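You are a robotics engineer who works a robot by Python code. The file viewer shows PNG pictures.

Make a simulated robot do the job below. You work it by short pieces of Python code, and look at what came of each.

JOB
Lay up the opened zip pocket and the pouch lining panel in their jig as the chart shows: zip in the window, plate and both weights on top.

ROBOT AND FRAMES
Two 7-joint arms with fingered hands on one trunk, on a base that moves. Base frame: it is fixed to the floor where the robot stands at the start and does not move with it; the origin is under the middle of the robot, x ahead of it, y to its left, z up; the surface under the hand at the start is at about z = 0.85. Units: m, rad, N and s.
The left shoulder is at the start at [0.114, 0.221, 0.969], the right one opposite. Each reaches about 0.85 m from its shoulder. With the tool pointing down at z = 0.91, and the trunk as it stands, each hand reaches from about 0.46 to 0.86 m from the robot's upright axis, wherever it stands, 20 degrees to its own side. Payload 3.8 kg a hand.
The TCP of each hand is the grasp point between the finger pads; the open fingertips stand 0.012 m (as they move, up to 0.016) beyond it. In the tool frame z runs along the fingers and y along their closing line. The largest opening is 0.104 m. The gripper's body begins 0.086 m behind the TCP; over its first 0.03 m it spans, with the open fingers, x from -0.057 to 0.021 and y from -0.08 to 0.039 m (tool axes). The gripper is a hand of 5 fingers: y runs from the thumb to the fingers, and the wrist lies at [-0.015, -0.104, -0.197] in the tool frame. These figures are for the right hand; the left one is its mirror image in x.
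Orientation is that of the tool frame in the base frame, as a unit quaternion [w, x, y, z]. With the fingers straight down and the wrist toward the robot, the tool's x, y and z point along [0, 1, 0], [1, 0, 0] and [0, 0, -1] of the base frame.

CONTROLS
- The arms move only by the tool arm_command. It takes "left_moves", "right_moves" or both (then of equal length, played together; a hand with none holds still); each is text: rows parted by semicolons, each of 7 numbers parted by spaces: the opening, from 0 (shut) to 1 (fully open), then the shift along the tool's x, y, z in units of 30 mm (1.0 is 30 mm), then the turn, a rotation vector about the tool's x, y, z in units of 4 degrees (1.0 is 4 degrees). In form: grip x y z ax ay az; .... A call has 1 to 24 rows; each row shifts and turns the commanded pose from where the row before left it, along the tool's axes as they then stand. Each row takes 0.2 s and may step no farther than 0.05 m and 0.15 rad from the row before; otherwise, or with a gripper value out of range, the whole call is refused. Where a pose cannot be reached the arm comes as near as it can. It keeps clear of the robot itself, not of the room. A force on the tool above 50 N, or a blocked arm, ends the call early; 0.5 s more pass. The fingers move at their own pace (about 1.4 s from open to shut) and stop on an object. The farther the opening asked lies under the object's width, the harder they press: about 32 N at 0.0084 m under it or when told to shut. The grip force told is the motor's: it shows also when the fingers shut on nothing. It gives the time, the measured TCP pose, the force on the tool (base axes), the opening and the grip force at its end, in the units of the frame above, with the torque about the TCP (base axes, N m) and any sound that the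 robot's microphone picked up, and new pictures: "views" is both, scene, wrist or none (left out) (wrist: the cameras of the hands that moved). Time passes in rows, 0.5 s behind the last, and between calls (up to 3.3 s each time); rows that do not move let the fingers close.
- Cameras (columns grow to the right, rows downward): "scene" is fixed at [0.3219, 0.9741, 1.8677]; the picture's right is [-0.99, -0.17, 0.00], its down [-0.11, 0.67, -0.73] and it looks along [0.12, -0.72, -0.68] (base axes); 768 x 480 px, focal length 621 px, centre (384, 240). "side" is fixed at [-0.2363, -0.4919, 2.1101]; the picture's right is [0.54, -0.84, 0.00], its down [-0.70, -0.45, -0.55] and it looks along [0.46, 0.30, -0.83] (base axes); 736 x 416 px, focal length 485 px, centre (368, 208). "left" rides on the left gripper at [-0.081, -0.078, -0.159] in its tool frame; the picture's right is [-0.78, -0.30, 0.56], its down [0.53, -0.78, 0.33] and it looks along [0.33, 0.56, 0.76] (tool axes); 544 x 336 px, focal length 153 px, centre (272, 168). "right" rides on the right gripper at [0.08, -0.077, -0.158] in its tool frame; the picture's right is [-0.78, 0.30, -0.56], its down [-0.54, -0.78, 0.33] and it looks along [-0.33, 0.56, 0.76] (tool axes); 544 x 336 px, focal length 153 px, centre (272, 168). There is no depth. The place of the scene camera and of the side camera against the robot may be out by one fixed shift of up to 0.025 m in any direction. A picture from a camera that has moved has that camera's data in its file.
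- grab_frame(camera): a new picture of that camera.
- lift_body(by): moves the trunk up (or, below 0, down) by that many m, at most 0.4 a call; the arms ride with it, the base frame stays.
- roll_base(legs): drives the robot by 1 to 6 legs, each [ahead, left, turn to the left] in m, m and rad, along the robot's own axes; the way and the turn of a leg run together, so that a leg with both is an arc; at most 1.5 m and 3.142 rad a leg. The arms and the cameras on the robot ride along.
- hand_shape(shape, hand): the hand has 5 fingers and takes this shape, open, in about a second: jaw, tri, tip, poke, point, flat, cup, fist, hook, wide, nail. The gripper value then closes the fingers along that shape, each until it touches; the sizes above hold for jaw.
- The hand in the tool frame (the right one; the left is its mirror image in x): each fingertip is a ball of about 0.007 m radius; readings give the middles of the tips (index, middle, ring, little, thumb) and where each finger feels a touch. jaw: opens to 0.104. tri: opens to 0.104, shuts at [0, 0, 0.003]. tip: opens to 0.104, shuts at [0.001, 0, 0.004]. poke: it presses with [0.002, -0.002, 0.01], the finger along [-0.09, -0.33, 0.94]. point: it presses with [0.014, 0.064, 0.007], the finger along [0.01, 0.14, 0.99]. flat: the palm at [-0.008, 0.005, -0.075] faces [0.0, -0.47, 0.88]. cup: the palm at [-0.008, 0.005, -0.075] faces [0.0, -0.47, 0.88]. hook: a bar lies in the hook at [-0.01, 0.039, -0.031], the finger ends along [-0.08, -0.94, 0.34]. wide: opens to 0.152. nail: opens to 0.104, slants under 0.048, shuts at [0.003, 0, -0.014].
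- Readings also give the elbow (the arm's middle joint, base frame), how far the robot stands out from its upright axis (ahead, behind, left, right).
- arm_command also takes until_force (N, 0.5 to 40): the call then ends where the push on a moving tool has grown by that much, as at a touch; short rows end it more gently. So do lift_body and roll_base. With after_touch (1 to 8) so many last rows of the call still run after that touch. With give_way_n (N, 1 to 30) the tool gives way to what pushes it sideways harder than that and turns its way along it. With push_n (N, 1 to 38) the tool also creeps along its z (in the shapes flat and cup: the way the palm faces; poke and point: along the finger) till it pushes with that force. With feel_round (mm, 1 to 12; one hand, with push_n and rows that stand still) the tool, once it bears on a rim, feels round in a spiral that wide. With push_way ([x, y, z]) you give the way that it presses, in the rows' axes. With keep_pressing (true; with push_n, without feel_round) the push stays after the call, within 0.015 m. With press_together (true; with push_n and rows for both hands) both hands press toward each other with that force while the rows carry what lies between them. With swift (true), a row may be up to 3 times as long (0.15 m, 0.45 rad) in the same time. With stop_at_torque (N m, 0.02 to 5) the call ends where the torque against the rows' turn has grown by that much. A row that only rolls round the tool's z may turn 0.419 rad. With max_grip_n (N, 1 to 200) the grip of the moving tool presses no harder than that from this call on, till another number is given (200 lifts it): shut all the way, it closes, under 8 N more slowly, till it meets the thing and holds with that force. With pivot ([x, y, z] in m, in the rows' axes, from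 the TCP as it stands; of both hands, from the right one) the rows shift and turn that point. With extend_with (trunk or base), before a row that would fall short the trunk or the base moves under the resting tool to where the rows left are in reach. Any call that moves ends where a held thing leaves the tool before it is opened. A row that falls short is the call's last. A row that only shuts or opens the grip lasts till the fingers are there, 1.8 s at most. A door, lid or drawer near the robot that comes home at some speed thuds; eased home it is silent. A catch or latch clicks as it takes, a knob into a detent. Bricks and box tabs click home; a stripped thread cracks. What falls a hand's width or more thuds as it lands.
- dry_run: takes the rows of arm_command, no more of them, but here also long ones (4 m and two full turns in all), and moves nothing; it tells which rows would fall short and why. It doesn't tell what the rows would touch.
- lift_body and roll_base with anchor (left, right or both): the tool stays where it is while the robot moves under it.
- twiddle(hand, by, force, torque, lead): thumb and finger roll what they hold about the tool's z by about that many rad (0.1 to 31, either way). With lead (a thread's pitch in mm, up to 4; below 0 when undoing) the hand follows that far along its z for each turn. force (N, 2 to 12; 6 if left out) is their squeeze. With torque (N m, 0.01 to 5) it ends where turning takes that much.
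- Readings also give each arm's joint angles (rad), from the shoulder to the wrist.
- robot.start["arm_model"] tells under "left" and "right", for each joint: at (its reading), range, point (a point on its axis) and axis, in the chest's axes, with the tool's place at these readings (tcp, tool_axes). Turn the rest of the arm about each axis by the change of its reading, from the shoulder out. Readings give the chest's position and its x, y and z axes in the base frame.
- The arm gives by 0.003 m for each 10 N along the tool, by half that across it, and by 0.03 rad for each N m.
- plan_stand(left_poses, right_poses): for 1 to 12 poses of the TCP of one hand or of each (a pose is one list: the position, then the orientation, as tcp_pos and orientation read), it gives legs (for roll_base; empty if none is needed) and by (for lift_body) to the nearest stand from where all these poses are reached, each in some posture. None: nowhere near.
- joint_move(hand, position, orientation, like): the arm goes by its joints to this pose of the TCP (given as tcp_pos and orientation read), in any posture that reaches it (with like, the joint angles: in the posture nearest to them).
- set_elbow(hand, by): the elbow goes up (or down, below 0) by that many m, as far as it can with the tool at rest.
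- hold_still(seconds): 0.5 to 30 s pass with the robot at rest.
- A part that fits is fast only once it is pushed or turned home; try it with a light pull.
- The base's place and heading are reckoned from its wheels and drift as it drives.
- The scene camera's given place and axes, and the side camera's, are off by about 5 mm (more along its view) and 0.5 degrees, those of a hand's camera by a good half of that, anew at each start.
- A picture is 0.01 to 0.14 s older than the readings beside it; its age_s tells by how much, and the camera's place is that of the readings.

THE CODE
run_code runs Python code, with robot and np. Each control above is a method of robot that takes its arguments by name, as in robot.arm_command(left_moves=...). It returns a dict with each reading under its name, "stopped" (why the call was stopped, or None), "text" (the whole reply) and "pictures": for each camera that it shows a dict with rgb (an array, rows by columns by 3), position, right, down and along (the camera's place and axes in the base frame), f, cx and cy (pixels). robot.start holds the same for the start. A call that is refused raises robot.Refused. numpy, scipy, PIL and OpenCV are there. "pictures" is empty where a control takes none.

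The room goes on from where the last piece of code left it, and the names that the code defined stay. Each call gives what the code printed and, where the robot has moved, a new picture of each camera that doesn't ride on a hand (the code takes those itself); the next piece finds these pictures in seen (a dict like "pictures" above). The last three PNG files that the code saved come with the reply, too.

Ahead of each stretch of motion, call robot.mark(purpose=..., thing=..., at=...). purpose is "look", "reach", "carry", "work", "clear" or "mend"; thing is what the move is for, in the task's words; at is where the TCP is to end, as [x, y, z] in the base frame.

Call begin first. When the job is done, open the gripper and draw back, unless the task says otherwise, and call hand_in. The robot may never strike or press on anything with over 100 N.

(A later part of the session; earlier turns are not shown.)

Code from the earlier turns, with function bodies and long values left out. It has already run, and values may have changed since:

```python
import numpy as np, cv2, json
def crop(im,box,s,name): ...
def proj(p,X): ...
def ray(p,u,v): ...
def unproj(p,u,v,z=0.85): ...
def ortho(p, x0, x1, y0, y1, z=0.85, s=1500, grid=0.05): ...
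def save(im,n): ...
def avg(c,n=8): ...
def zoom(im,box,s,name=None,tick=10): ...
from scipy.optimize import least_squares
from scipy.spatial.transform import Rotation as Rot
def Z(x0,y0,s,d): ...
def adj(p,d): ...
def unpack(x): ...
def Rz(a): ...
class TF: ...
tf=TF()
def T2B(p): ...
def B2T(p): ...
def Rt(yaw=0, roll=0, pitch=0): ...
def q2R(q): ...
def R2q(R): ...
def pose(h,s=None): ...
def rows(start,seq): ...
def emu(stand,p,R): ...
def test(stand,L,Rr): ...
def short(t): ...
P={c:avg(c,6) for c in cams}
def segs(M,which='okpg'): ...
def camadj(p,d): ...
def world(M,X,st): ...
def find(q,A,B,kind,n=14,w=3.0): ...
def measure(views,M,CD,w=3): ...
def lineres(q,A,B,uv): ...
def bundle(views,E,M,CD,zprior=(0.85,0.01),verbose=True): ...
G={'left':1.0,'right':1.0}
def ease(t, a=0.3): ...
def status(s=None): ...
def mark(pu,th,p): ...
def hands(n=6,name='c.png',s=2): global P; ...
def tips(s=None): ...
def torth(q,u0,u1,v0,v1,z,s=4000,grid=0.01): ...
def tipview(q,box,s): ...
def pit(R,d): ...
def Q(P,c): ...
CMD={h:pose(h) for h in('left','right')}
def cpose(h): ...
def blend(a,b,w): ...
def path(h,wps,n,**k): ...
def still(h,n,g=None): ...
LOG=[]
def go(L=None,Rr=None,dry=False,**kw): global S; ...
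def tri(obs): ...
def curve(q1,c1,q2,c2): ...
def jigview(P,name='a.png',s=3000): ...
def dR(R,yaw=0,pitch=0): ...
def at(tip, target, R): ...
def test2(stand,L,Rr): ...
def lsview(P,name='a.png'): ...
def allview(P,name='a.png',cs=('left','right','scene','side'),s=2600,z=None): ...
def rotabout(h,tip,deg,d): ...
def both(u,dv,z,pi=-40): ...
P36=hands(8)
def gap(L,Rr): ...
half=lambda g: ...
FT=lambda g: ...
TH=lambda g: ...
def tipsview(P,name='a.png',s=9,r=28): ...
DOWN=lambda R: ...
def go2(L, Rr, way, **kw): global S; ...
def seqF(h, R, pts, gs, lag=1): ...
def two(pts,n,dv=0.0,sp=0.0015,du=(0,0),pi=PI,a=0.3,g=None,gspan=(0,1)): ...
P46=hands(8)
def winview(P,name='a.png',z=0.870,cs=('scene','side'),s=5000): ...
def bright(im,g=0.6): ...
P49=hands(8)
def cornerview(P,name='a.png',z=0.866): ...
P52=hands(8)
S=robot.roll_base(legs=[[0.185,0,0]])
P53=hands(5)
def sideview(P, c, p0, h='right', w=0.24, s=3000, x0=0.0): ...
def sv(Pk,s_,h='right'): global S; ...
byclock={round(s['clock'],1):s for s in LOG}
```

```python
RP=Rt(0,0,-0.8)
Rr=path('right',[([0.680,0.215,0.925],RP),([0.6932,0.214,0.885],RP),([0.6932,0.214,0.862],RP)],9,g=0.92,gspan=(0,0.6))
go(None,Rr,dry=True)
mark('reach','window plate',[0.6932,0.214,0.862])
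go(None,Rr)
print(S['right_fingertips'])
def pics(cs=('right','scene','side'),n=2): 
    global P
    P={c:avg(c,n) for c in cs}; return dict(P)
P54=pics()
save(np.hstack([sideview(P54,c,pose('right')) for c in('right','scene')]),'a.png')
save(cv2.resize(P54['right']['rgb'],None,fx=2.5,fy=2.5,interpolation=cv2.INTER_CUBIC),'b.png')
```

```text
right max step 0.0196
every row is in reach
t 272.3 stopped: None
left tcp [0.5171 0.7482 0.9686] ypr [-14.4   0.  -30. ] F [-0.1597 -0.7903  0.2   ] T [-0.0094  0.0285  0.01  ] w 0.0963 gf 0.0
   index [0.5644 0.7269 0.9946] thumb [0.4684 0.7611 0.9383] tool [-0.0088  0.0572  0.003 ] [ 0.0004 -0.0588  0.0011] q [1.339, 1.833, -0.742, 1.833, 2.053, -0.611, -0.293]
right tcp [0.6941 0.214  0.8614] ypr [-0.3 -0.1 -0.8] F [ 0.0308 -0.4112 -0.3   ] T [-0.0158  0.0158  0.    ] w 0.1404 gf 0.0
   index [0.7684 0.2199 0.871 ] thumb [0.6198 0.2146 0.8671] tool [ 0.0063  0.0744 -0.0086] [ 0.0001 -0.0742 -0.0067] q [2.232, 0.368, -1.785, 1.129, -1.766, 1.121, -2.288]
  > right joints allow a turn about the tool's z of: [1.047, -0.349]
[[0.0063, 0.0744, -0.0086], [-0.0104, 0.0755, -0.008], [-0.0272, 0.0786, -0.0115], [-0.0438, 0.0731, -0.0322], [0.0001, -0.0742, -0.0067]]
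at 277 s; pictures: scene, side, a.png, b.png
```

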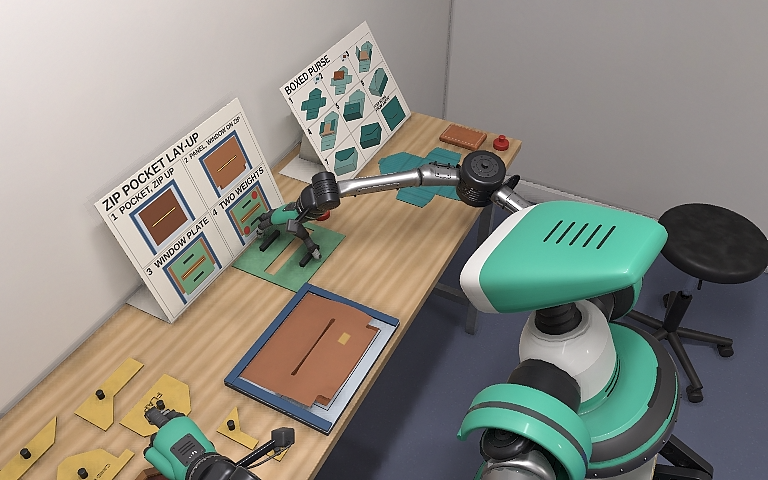

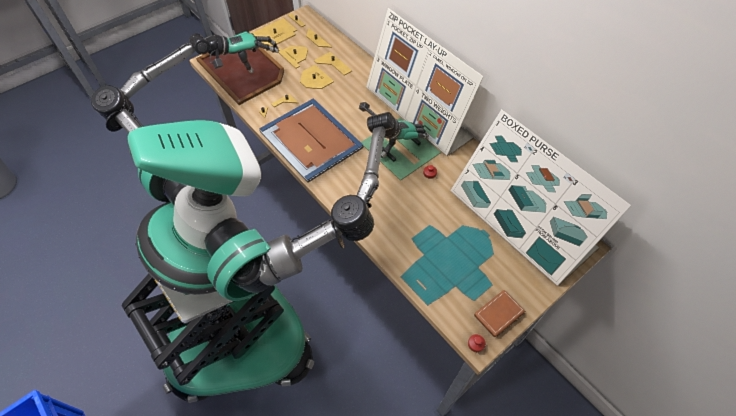

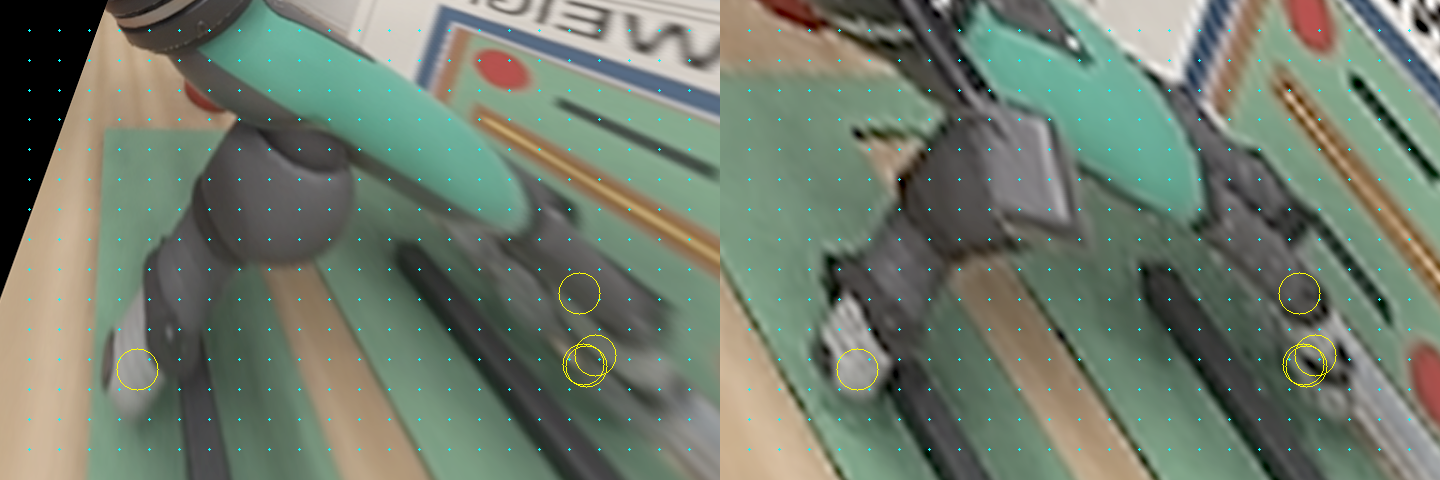

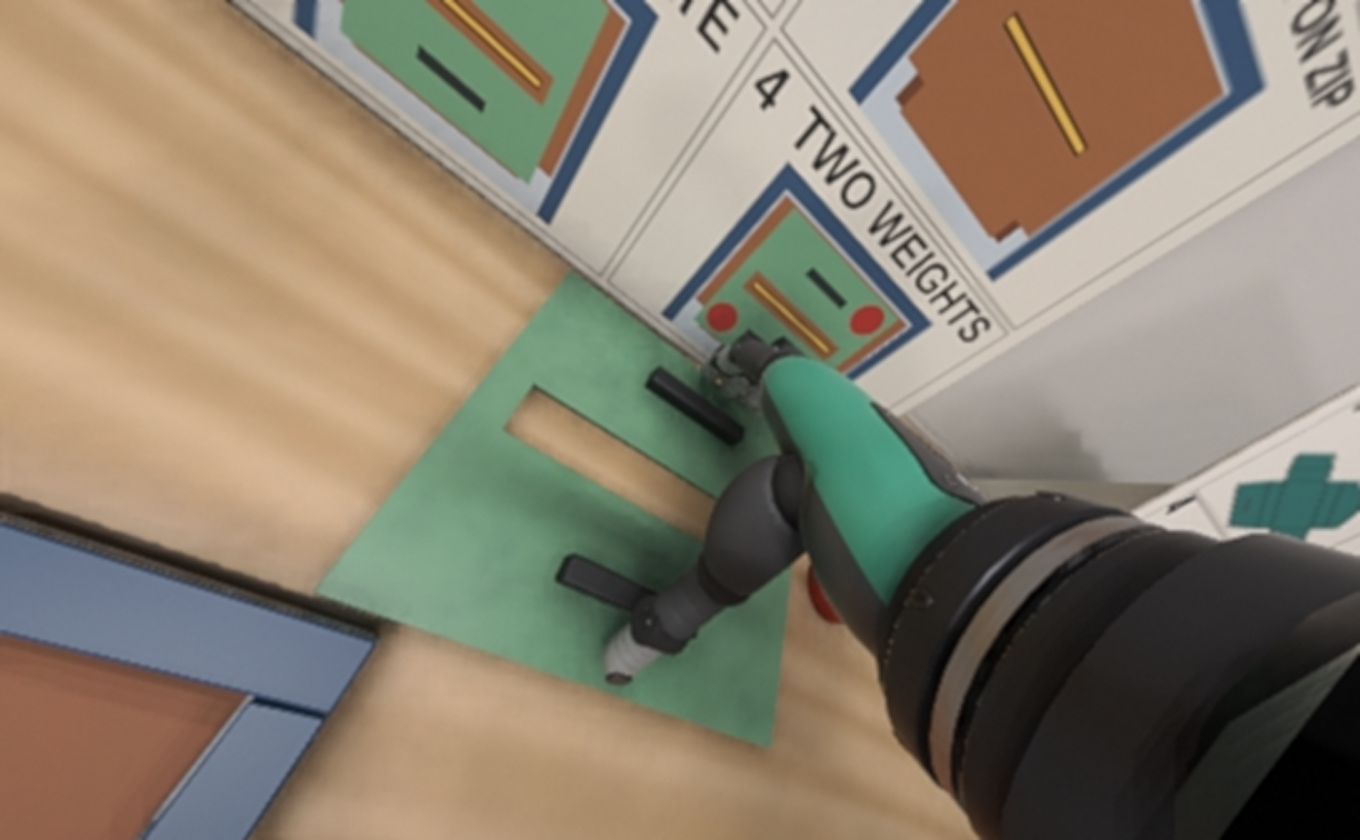

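```python
RP=Rt(0,0,0.2)
q=path('right',[([0.6928,0.214,0.8585],RP)],2)
q=q+[(0.0,q[-1][1],q[-1][2])]*3
go(None,q,max_grip_n=26)
print(S['right_fingertips'],S.get('right_touch'))
P55=pics()
save(np.hstack([sideview(P55,c,pose('right')) for c in('right','scene')]),'a.png')
save(np.hstack([torth(Q(P55,c),0.57,0.80,0.04,0.34,0.8525,2600) for c in('right','scene')]),'b.png')
```

```text
t 281.2 stopped: None
left tcp [0.5167 0.7481 0.9686] ypr [-14.4   0.  -30. ] F [-0.5061 -0.0622 -0.7   ] T [-0.0443  0.0064  0.    ] w 0.0963 gf 0.0
   index [0.564  0.7269 0.9946] thumb [0.468  0.7611 0.9383] tool [-0.0088  0.0572  0.003 ] [ 0.0004 -0.0588  0.0011] q [1.339, 1.833, -0.742, 1.833, 2.053, -0.611, -0.293]
right tcp [0.6937 0.214  0.8626] ypr [ 0.1  0.1 -0.8] F [1.898  0.3124 5.    ] T [-0.0737 -0.4774  0.03  ] w 0.1208 gf 0.0
   index [0.7605 0.2196 0.8657] thumb [0.6216 0.2139 0.8671] tool [ 0.0055  0.0669 -0.0022] [ 0.     -0.072  -0.0055] q [2.229, 0.368, -1.78, 1.124, -1.763, 1.115, -2.302]
  > left_mean force: [-0.42, -0.03, 0.03]
  > right_mean force: [1.9, -0.39, 5.79]
  > right_touch: [-, [-0.0102, 0.0679, 0.009], -, -, -]
  > right joints allow a turn about the tool's z of: [0.873, -0.349]
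[[0.0055, 0.0669, -0.0022], [-0.0119, 0.0646, 0.0018], [-0.0271, 0.0642, -0.0025], [-0.0425, 0.0447, -0.0128], [0.0, -0.072, -0.0055]] [None, [-0.0102, 0.0679, 0.009], None, None, None]
at 286 s; pictures: scene, side, a.png, b.png
```

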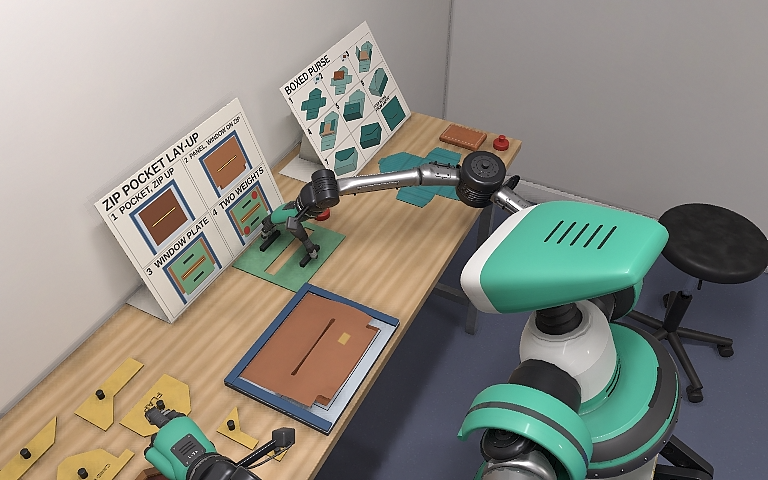

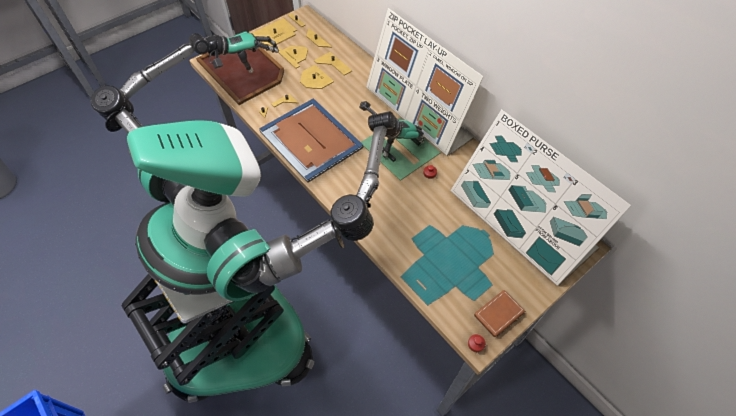

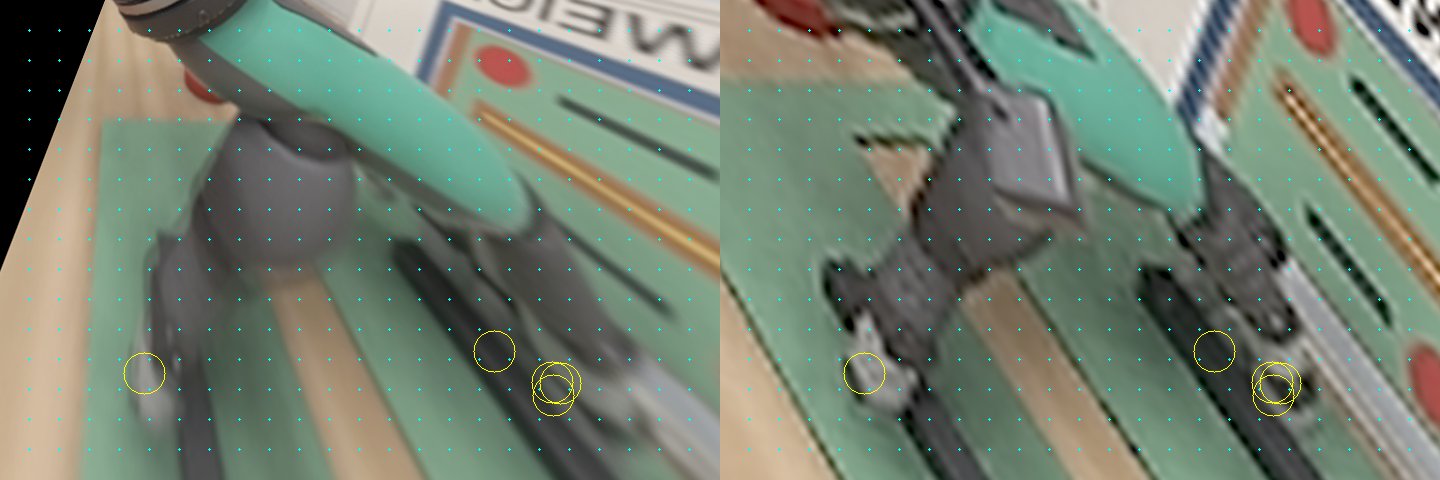

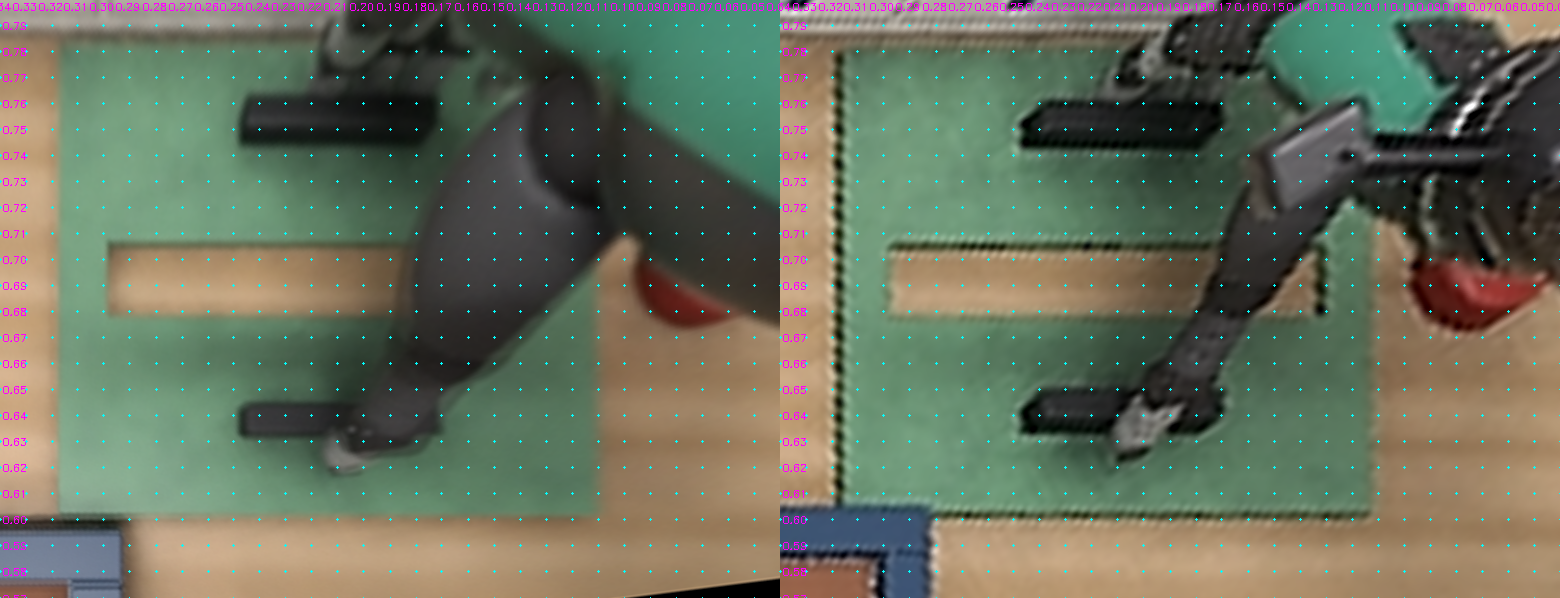

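```python
r=robot.grab_frame(camera='right'); print(r['text'])
```

```text
taken
at 288 s; pictures: none, as the robot has not moved
```

```python
S=robot.hold_still(seconds=0.5); LOG.append(S); status(); print(S['right_fingertips'])
```

```text
t 290.2 stopped: None
left tcp [0.5173 0.7472 0.9684] ypr [-14.3  -0.1 -30.1] F [-0.3156  0.3169  0.3   ] T [ 0.0443 -0.0064  0.02  ] w 0.0963 gf 0.1
   index [0.5645 0.7261 0.9945] thumb [0.4686 0.7599 0.938 ] tool [-0.0088  0.0572  0.003 ] [ 0.0004 -0.0588  0.0011] q [1.339, 1.833, -0.742, 1.833, 2.053, -0.611, -0.293]
right tcp [0.6936 0.2152 0.8632] ypr [ 0.1  0.2 -0.3] F [3.4471 0.088  8.7   ] T [ 0.0251 -0.0759  0.05  ] w 0.1119 gf 25.7
   index [0.7571 0.2212 0.8632] thumb [0.6251 0.2154 0.8646] tool [0.0059 0.0635 0.0003] [ 0.0003 -0.0685 -0.0018] q [2.229, 0.363, -1.775, 1.11, -1.747, 1.124, -2.316]
  > left_mean force: [0.44, 0.06, -0.22]
  > right_mean force: [3.06, -1.35, 8.39]
  > right_touch: [[0.0058, 0.0591, -0.0026], [-0.0113, 0.0602, 0.0043], [-0.0274, 0.0593, -0.0028], -, [0.0007, -0.063, -0.0042]]
[[0.0059, 0.0635, 0.0003], [-0.0113, 0.0633, 0.0013], [-0.0263, 0.0634, -0.0019], [-0.0424, 0.0565, -0.0175], [0.0003, -0.0685, -0.0018]]
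at 291 s; pictures: scene, side
```

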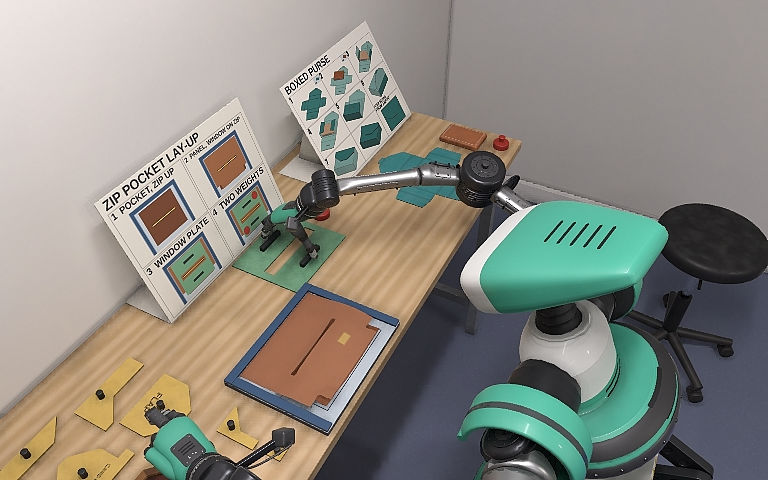

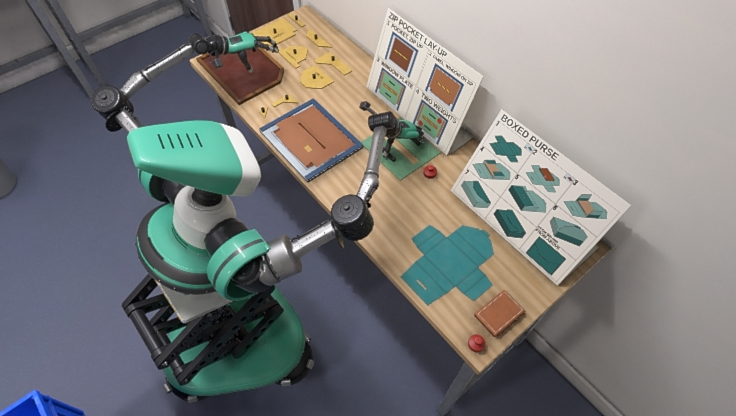

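```python
q=path('right',[([0.6928,0.2145,0.900],RP)],7,a=0.45)
mark('carry','window plate',[0.6928,0.2145,0.900])
go(None,q+[q[-1]]*2)
print(S['right_fingertips'])
P56=pics()
save(np.hstack([torth(Q(P56,c),0.58,0.80,0.08,0.34,0.8535+0.0368,2200) for c in('right','scene','side')]),'a.png')
save(cv2.resize(P56['right']['rgb'],None,fx=2.5,fy=2.5,interpolation=cv2.INTER_CUBIC),'b.png')
```

```text
t 293.5 stopped: None
left tcp [0.5175 0.7482 0.9683] ypr [-14.3  -0.  -30. ] F [-0.7915 -0.4728  0.1   ] T [ 0.0126 -0.038   0.01  ] w 0.0963 gf 0.1
   index [0.5648 0.7271 0.9943] thumb [0.4687 0.761  0.938 ] tool [-0.0088  0.0572  0.003 ] [ 0.0004 -0.0588  0.0011] q [1.339, 1.833, -0.74, 1.833, 2.053, -0.613, -0.291]
right tcp [0.6943 0.2137 0.8983] ypr [ 0.  -0.1  0.3] F [ 0.569  -0.1276 -2.4   ] T [-0.0128 -0.0569  0.    ] w 0.1097 gf 26.1
   index [0.7578 0.2196 0.8976] thumb [0.6264 0.2154 0.901 ] tool [0.0059 0.0635 0.0003] [ 0.0017 -0.0679 -0.0023] q [2.271, 0.337, -1.74, 1.051, -1.707, 1.187, -2.372]
  > left_mean force: [0.08, 0.26, 0.29]
  > right_mean force: [0.09, -0.11, -2.78]
  > right_touch: [[0.0055, 0.0572, -0.0018], [-0.0117, 0.0592, 0.0036], [-0.027, 0.0581, -0.0023], -, [0.0026, -0.0642, -0.002]]
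  > right joints allow a turn about the tool's z of: [0.873, -0.349]
[[0.0059, 0.0635, 0.0003], [-0.0109, 0.0625, 0.0029], [-0.0264, 0.0614, -0.0005], [-0.0424, 0.0565, -0.0175], [0.0017, -0.0679, -0.0023]]
at 298 s; pictures: scene, side, a.png, b.png
```

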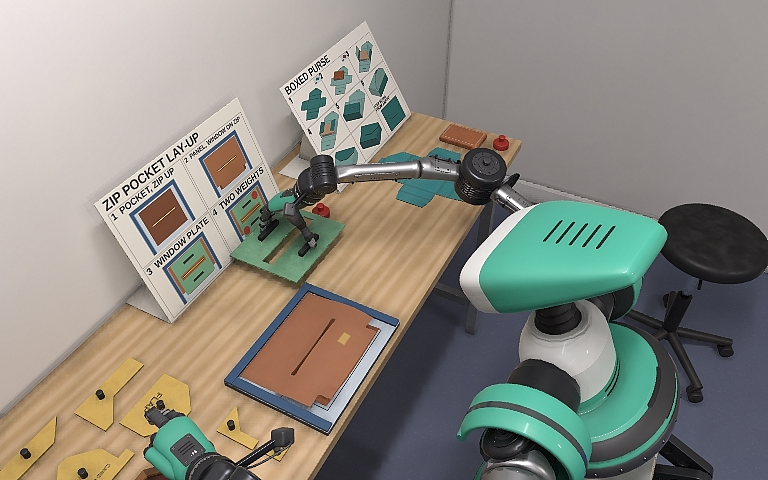

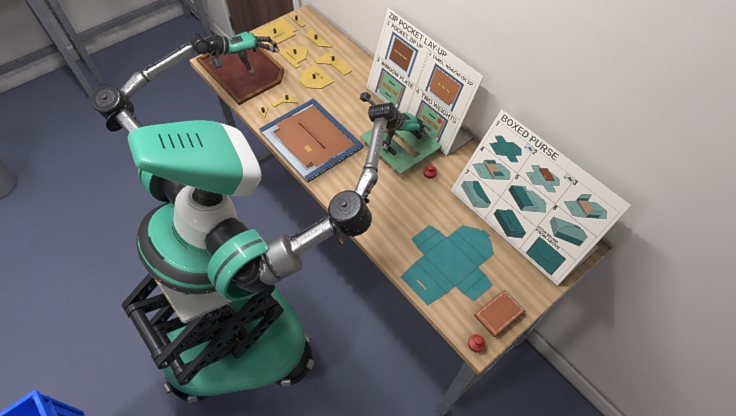

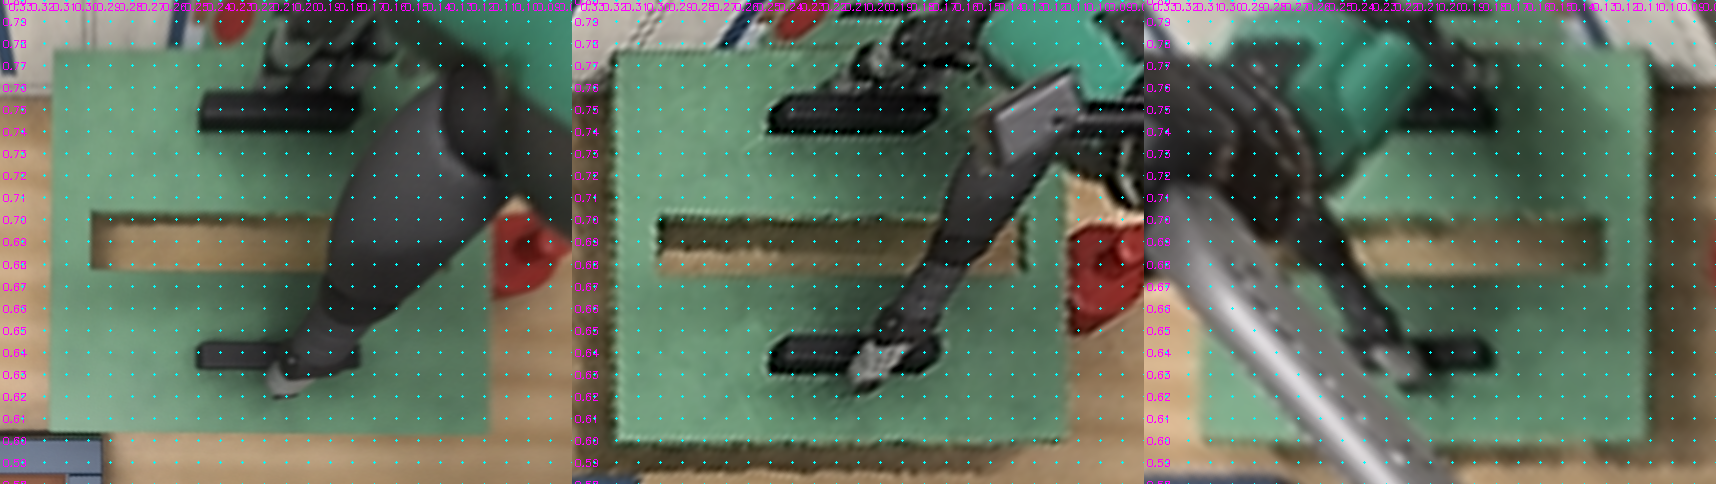

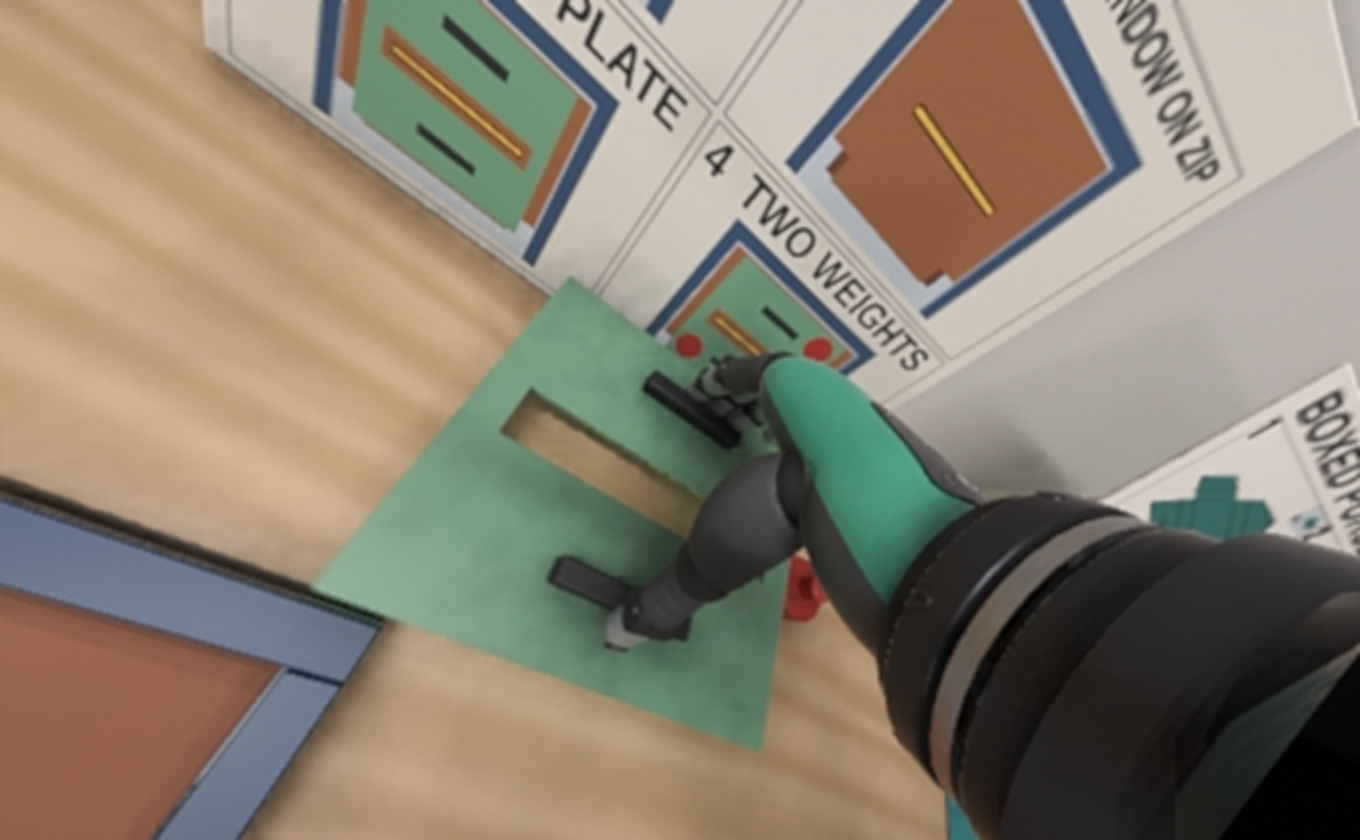

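```python
from scipy.ndimage import map_coordinates
HU,HV=0.0902,0.1022
def green(im):
    f=im.astype(float)+1; return (f[...,1]-f[...,0])/(f[...,1]+f[...,0])
def edgepts(q,A,B,inside,w=3.0,n=24):
    g=green(q['rgb']); a,b=proj(q,A),proj(q,B); t=(b-a)/np.linalg.norm(b-a); nrm=np.array([-t[1],t[0]])
    if (proj(q,inside)-a)@nrm>0: nrm=-nrm
    out=[]; s=np.arange(-w-1.5,w+1.51,0.25)
    for k in np.linspace(0,1,n):
        c=proj(q,A+(B-A)*k); xy=c+s[:,None]*nrm
        if xy.min()<2 or xy[:,0].max()>g.shape[1]-2 or xy[:,1].max()>g.shape[0]-2: continue
        pr=np.mean([map_coordinates(g,[xy[:,1]-.5+d*t[1],xy[:,0]-.5+d*t[0]],order=1) for d in(-1,0,1)],0)
        hi,lo=pr[:4].mean(),pr[-4:].mean()
        if hi<0.09 or lo>0.06 or hi-lo<0.1: continue
        i=np.argmax(pr<(hi+lo)/2)
        if i==0: continue
        x=s[i-1]+0.25*(pr[i-1]-(hi+lo)/2)/(pr[i-1]-pr[i]); out.append(c+x*nrm)
    return np.array(out)
EDG=[((-HU,-.09),(-HU,.09)),((HU,-.09),(HU,.09)),((-.08,HV),(.08,HV)),((-.08,-HV),(.08,-HV))]
def fitplate(P,x0,cs=('right','scene','side'),show='a.png'):
    def W(x,uv): return T2B(np.array(x[:3])+Rot.from_euler('ZXY',x[3:],degrees=True).apply([*uv,0]))
    x=np.array(x0,float); qq={c:Q(P,c) for c in cs}
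    for it,w in enumerate((5,3,2)):
        E=[(c,e,edgepts(qq[c],W(x,e[0]),W(x,e[1]),W(x,(0,0)),w=w*(1.3 if c in('left','right') else .7))) for c in cs for e in EDG]
        E=[e for e in E if len(e[2])>=3]
        def f(y,det=False):
            r=[]
            for c,e,pts in E:
                a,b=proj(qq[c],W(y,e[0])),proj(qq[c],W(y,e[1])); t=(b-a)/np.linalg.norm(b-a); r.append((pts-a)@np.array([-t[1],t[0]]))
            return r if det else np.concatenate(r)
        x=least_squares(f,x,loss='soft_l1',f_scale=0.3,x_scale=[.001]*3+[.5]*3).x
    print('plate top centre',x[:3].round(4),'yaw,roll,pitch',x[3:].round(2),[(c,EDG.index(e),len(p_),round(float(np.median(r)),2)) for (c,e,p_),r in zip(E,f(x,True))])
    return x
x36=fitplate(P36,[0.6932,0.214,0.853,0,0,0],cs=('scene','side'))
x54=fitplate(P54,[0.6932,0.214,0.853,0,0,0])
x56=fitplate(P56,[0.692,0.2145,0.886,0,0,0])
```

```text
plate top centre [0.692  0.2151 0.8522] yaw,roll,pitch [-0.09 -0.38  0.47] [('scene', 0, 20, -0.1), ('scene', 1, 24, 0.03), ('scene', 2, 24, -0.04), ('scene', 3, 24, 0.05), ('side', 0, 23, 0.28), ('side', 1, 24, -0.11), ('side', 2, 24, -0.08), ('side', 3, 24, 0.09)]
plate top centre [0.6942 0.2144 0.8511] yaw,roll,pitch [-0.06 -0.59  0.2 ] [('right', 0, 24, 0.2), ('right', 1, 18, 0.83), ('right', 2, 24, 0.03), ('right', 3, 11, 0.15), ('scene', 0, 20, -0.51), ('scene', 1, 17, -0.51), ('scene', 2, 24, 0.11), ('scene', 3, 15, 0.02), ('side', 0, 16, -0.05), ('side', 1, 14, -0.43), ('side', 2, 5, -0.35), ('side', 3, 24, -0.24)]
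plate top centre [0.6927 0.2152 0.8846] yaw,roll,pitch [-0.43 -1.11 -0.46] [('right', 0, 22, 0.23), ('right', 1, 10, -0.1), ('right', 2, 24, -0.24), ('right', 3, 13, 0.13), ('scene', 0, 24, -0.41), ('scene', 1, 9, -0.41), ('scene', 2, 24, 0.28), ('scene', 3, 17, 0.65), ('side', 0, 16, -0.29), ('side', 1, 4, -0.18), ('side', 2, 5, -0.4), ('side', 3, 24, 0.61)]
at 298 s; pictures: none, as the robot has not moved
```

```python
p_,R_=pose('right')
Rp=Rz(tf.th)@Rot.from_euler('ZXY',[-0.4,-0.5,-0.7],degrees=True).as_matrix()
PC=R_.T@(T2B([0.6918,0.2148,0.8833])-p_); PR=R_.T@Rp      # plate bottom centre and axes in the tool frame
def platepose(pt,target,yaw=0,roll=0,pitch=0):
    R=Rz(tf.th)@Rot.from_euler('ZXY',[yaw,roll,pitch],degrees=True).as_matrix()@PR.T
    return at(PC+PR@np.array(pt,float),target,R),R
NE=[-HU,0,0]; UN,VC=0.3955,0.4315
w1=platepose([0,0,0],[0.655,0.25,0.897]); w2=platepose([0,0,0],[0.53,0.39,0.905],pitch=-5); w3=platepose(NE,[UN,VC,0.8755],pitch=-11.5)
print(w3[0])
Rr=path('right',[w1,w2,w3],14,a=0.35)
for g,p,R in Rr: print(B2T(p+R@(PC+PR@np.array(NE))),B2T(p+R@(PC-PR@np.array(NE))))
go(None,Rr,dry=True)
```

```text
[0.4836 0.4303 0.9087]
[0.5976 0.2186 0.8848] [0.778  0.2174 0.8872]
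[0.5902 0.2256 0.8882] [0.7705 0.2246 0.89  ]
[0.5778 0.2373 0.8934] [0.7582 0.2368 0.8943]
[0.5608 0.2542 0.8972] [0.7412 0.2542 0.8977]
[0.5397 0.2774 0.8983] [0.7201 0.2774 0.9014]
[0.5169 0.3038 0.8989] [0.6972 0.3038 0.9049]
[0.4944 0.3303 0.899 ] [0.6746 0.3303 0.9078]
[0.472  0.3561 0.8986] [0.6521 0.3561 0.9103]
[0.4498 0.3803 0.8977] [0.6296 0.3803 0.9122]
[0.4298 0.4003 0.8939] [0.6091 0.4003 0.9143]
[0.4147 0.4145 0.8866] [0.593  0.4145 0.9139]
[0.404  0.4241 0.8805] [0.5815 0.4241 0.9126]
[0.3976 0.4297 0.8767] [0.5746 0.4297 0.9117]
[0.3955 0.4315 0.8755] [0.5723 0.4315 0.9115]
right max step 0.0351
every row is in reach
at 300 s; pictures: scene, side
```

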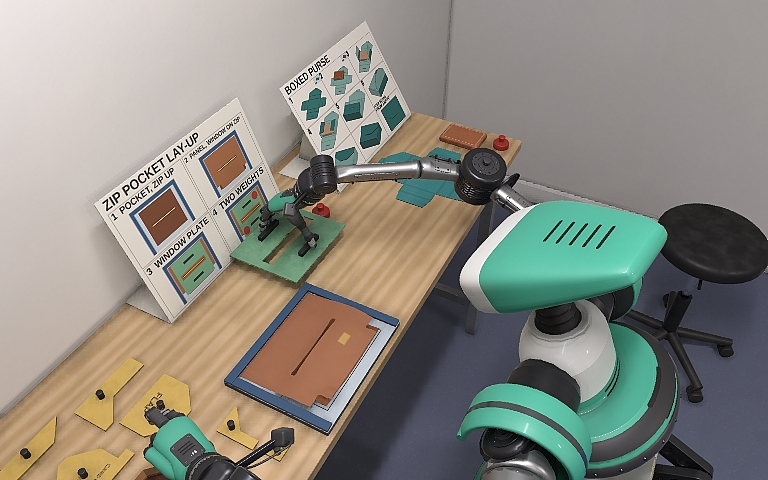

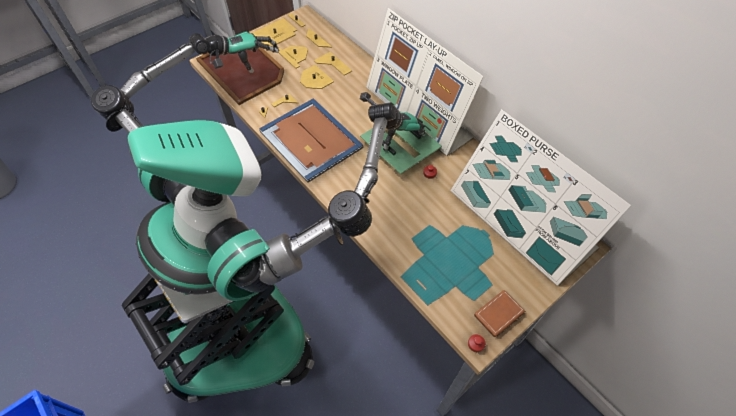

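```python
w3=platepose(NE,[UN,VC,0.879],pitch=-11.5)
Rr=path('right',[w1,w2,w3],14,a=0.35)
chk=[Rr[-1]]+[(0,T2B(w[0]),w[1]) for w in(platepose(NE,[UN,VC,0.862],pitch=-11.5),platepose(NE,[UN,VC,0.862],pitch=0))]
print(short(robot.dry_run(right_moves=rows(CMD['right'],chk))['text']))
mark('carry','window plate',w3[0])
go(None,Rr)
P57=pics()
p_,R_=pose('right'); print('predicted centre',B2T(p_+R_@PC))
x57=fitplate(P57,[*(B2T(p_+R_@PC)+[0,0,0.0013]),0,0,-11.5])
save(np.hstack([torth(Q(P57,c),0.36,0.61,0.295,0.575,0.880,2200) for c in('right','scene','side')]),'a.png')
save(cv2.resize(P57['right']['rgb'],None,fx=2.5,fy=2.5,interpolation=cv2.INTER_CUBIC),'b.png')
```

```text
every row is in reach
t 306.1 stopped: None
left tcp [0.5175 0.7484 0.9679] ypr [-14.3  -0.  -30. ] F [-0.2546 -0.8217 -0.4   ] T [-0.0031  0.0411  0.02  ] w 0.0963 gf 0.0
   index [0.5648 0.7273 0.9939] thumb [0.4688 0.7612 0.9376] tool [-0.0088  0.0572  0.003 ] [ 0.0004 -0.0588  0.0011] q [1.339, 1.833, -0.74, 1.833, 2.053, -0.611, -0.291]
right tcp [0.4837 0.4304 0.9112] ypr [  0.4   0.2 -10.4] F [-0.0648 -0.7588 -3.    ] T [-0.0317 -0.0316 -0.05  ] w 0.1095 gf 26.3
   index [0.5447 0.4365 0.9224] thumb [0.4152 0.431  0.9007] tool [0.0057 0.062  0.    ] [ 0.0011 -0.0693 -0.002 ] q [2.508, 0.065, -1.733, 1.669, -1.857, 1.419, -1.496]
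  > right_touch: [[0.0064, 0.0585, -0.0016], [-0.0109, 0.0577, 0.0026], [-0.0276, 0.0586, -0.0026], -, [0.0011, -0.0639, -0.0016]]
  > right joints allow a turn about the tool's z of: [1.222, -1.047]
predicted centre [0.484  0.4316 0.896 ]
plate top centre [0.484  0.4309 0.8981] yaw,roll,pitch [-0.2  -0.59 -9.27] [('right', 0, 22, 0.04), ('right', 1, 12, -0.09), ('right', 2, 18, -0.1), ('right', 3, 11, 0.53), ('scene', 0, 24, -0.15), ('scene', 1, 16, 0.17), ('scene', 2, 23, -0.03), ('scene', 3, 7, 0.53), ('side', 0, 17, 0.44), ('side', 1, 16, 0.03), ('side', 2, 8, -0.39), ('side', 3, 16, 0.94)]
at 311 s; pictures: scene, side, a.png, b.png
```

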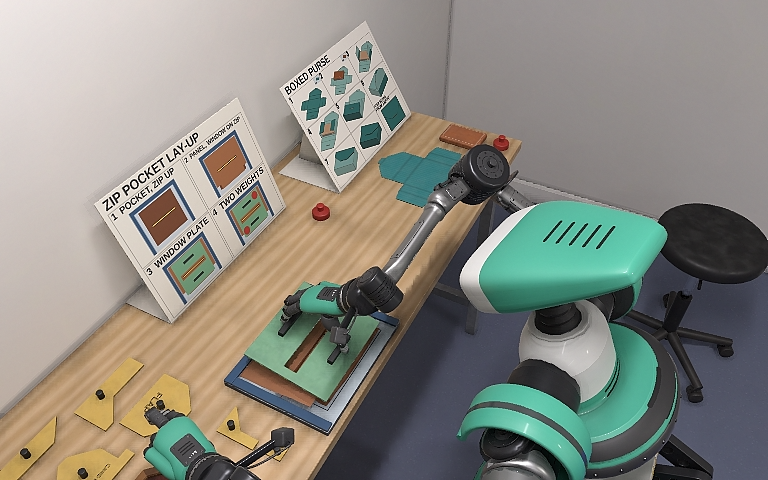

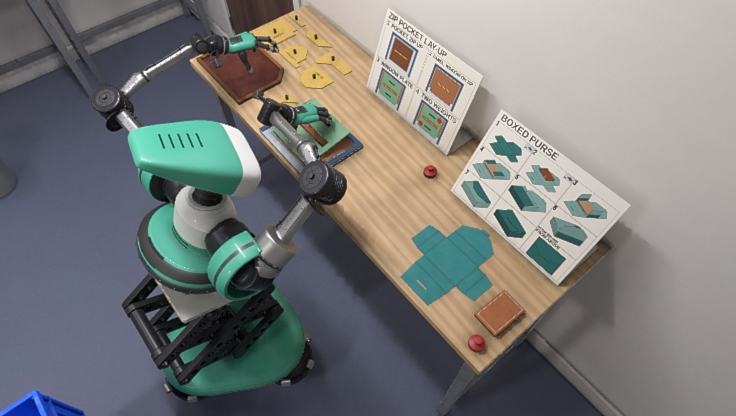

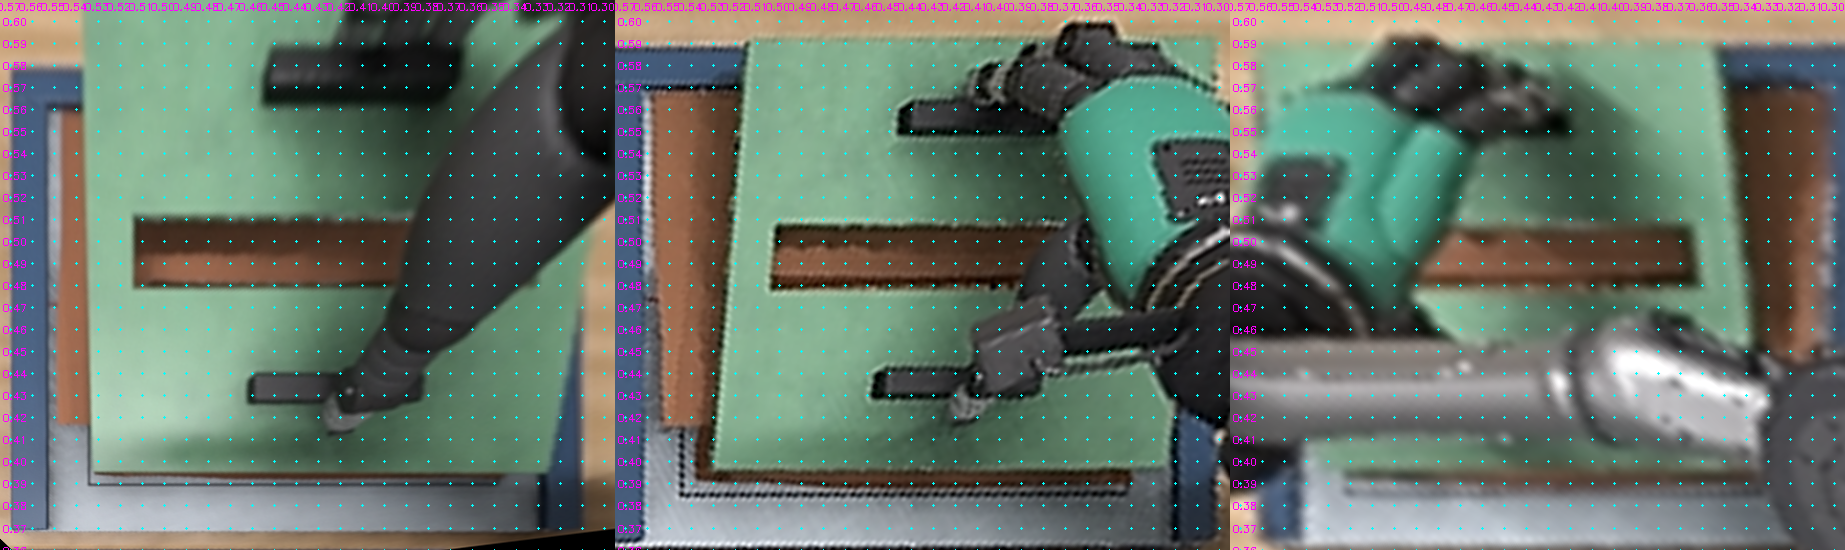

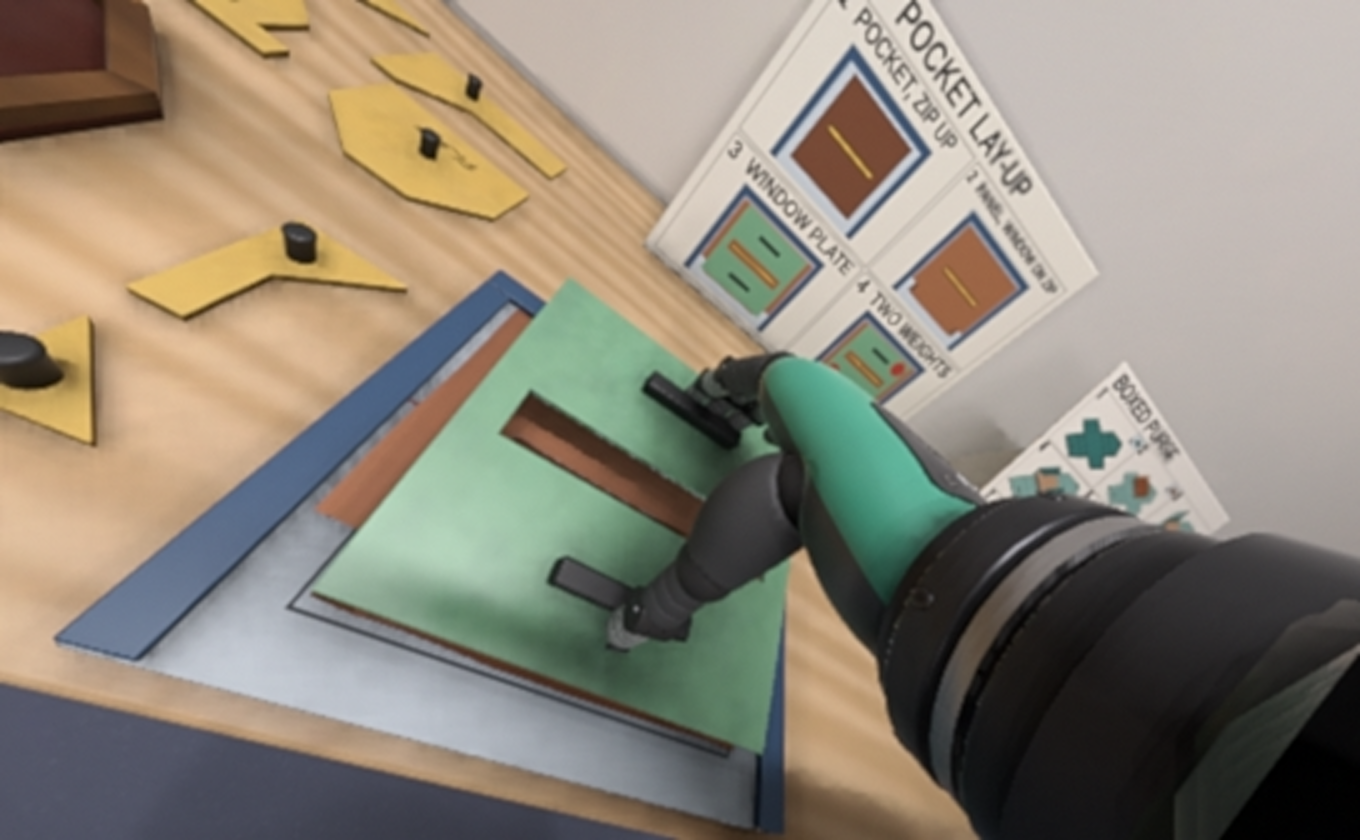

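```python
UN=0.3965; VC=0.432
w=platepose(NE,[UN,VC,0.8655],pitch=-13.5)
mark('carry','window plate',platepose(NE,[UN,VC,0.864],pitch=0)[0])
go(None,path('right',[w],4))
def go1(q,way,h='right',**kw):
    global S
    S=robot.arm_command(**{h+'_moves':rows(CMD[h],q)},push_way=way,**kw); LOG.append(S)
    G[h]=q[-1][0]; m=pose(h); t=(q[-1][1],q[-1][2]); z=t[1]@np.array(way)
    CMD[h]=m if S['stopped'] else (t[0]+z*((m[0]-t[0])@z+0.0003*S[h+'_force'][2]),t[1])
    status()
dzz=B2T(CMD['right'][0])-w[0]
q=still('right',5)
for a in -13.5*(1-ease(np.arange(1,12)/11,0.25)):
    ww=platepose(NE,[UN,VC,0.8655],pitch=a); q.append((0.0,T2B(ww[0]+dzz),ww[1]))
go1(q+[q[-1]]*2,[0,-0.1,0.995],push_n=6)
print(S['right_fingertips'])
P58=pics()
p_,R_=pose('right'); print('predicted centre',B2T(p_+R_@PC))
x58=fitplate(P58,[*(B2T(p_+R_@PC)+[0,0,0.0013]),0,0,0])
save(np.vstack([torth(Q(P58,c),0.455,0.515,0.325,0.54,0.865,6500) for c in('right','scene','side')]),'a.png')
save(cv2.resize(P58['right']['rgb'],None,fx=2.5,fy=2.5,interpolation=cv2.INTER_CUBIC),'b.png')
```

```text
t 312.4 stopped: None
left tcp [0.5175 0.7482 0.9681] ypr [-14.3  -0.  -30. ] F [-0.3477  0.0956  0.3   ] T [ 0.0031 -0.0095 -0.01  ] w 0.0963 gf 0.1
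   index [0.5648 0.7271 0.9941] thumb [0.4687 0.761  0.9378] tool [-0.0088  0.0572  0.003 ] [ 0.0004 -0.0588  0.0011] q [1.339, 1.833, -0.74, 1.833, 2.053, -0.611, -0.291]
right tcp [0.4839 0.4308 0.9   ] ypr [  0.6   0.6 -12.2] F [ 0.347  -0.4118 -2.5   ] T [ 0.0221 -0.0032  0.    ] w 0.1092 gf 25.9
   index [0.5444 0.437  0.9132] thumb [0.4157 0.4314 0.8873] tool [0.0057 0.062  0.    ] [ 0.0011 -0.0693 -0.002 ] q [2.505, 0.061, -1.756, 1.702, -1.902, 1.408, -1.443]
  > right_touch: [[0.006, 0.0579, -0.0022], [-0.0109, 0.0579, 0.0029], [-0.0266, 0.058, -0.0021], -, [0.0008, -0.0636, -0.0024]]
  > right joints allow a turn about the tool's z of: [1.222, -1.222]
t 316.9 stopped: None
left tcp [0.517  0.7481 0.968 ] ypr [-14.3  -0.  -30. ] F [-0.5683  0.4439 -0.3   ] T [-0.0063 -0.0126  0.01  ] w 0.0963 gf 0.0
   index [0.5643 0.7271 0.994 ] thumb [0.4683 0.7609 0.9377] tool [-0.0088  0.0572  0.003 ] [ 0.0004 -0.0588  0.0011] q [1.339, 1.833, -0.742, 1.833, 2.053, -0.611, -0.291]
right tcp [0.4896 0.432  0.879 ] ypr [0.6 0.4 0.6] F [-1.2662 -0.6299  3.1   ] T [-0.0733 -0.2876 -0.07  ] w 0.109 gf 25.8
   index [0.5516 0.4383 0.8784] thumb [0.4203 0.4324 0.8817] tool [0.0057 0.062  0.    ] [ 0.0011 -0.0693 -0.002 ] q [2.409, 0.049, -1.723, 1.538, -1.744, 1.396, -1.625]
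  > left_mean force: [0.28, -0.22, -0.04]
  > right_mean force: [-1.33, 0.07, 4.23]
  > right_touch: [[0.0073, 0.0583, -0.0023], [-0.0106, 0.0602, 0.0045], [-0.0269, 0.0572, -0.002], -, [0.0006, -0.0639, -0.002]]
  > right joints allow a turn about the tool's z of: [1.047, -1.047]
[[0.0057, 0.062, 0.0], [-0.011, 0.0622, 0.0029], [-0.0264, 0.0614, -0.0005], [-0.0424, 0.0565, -0.0175], [0.0011, -0.0693, -0.002]]
predicted centre [0.487  0.4332 0.864 ]
plate top centre [0.4887 0.4324 0.8674] yaw,roll,pitch [ 0.25 -0.02 -0.23] [('right', 0, 19, 0.12), ('right', 2, 22, -0.29), ('right', 3, 13, 0.16), ('scene', 0, 24, -0.6), ('scene', 2, 23, 0.21), ('scene', 3, 14, 0.52), ('side', 0, 24, 0.02), ('side', 2, 11, 0.13), ('side', 3, 15, 0.45)]
at 321 s; pictures: scene, side, a.png, b.png
```

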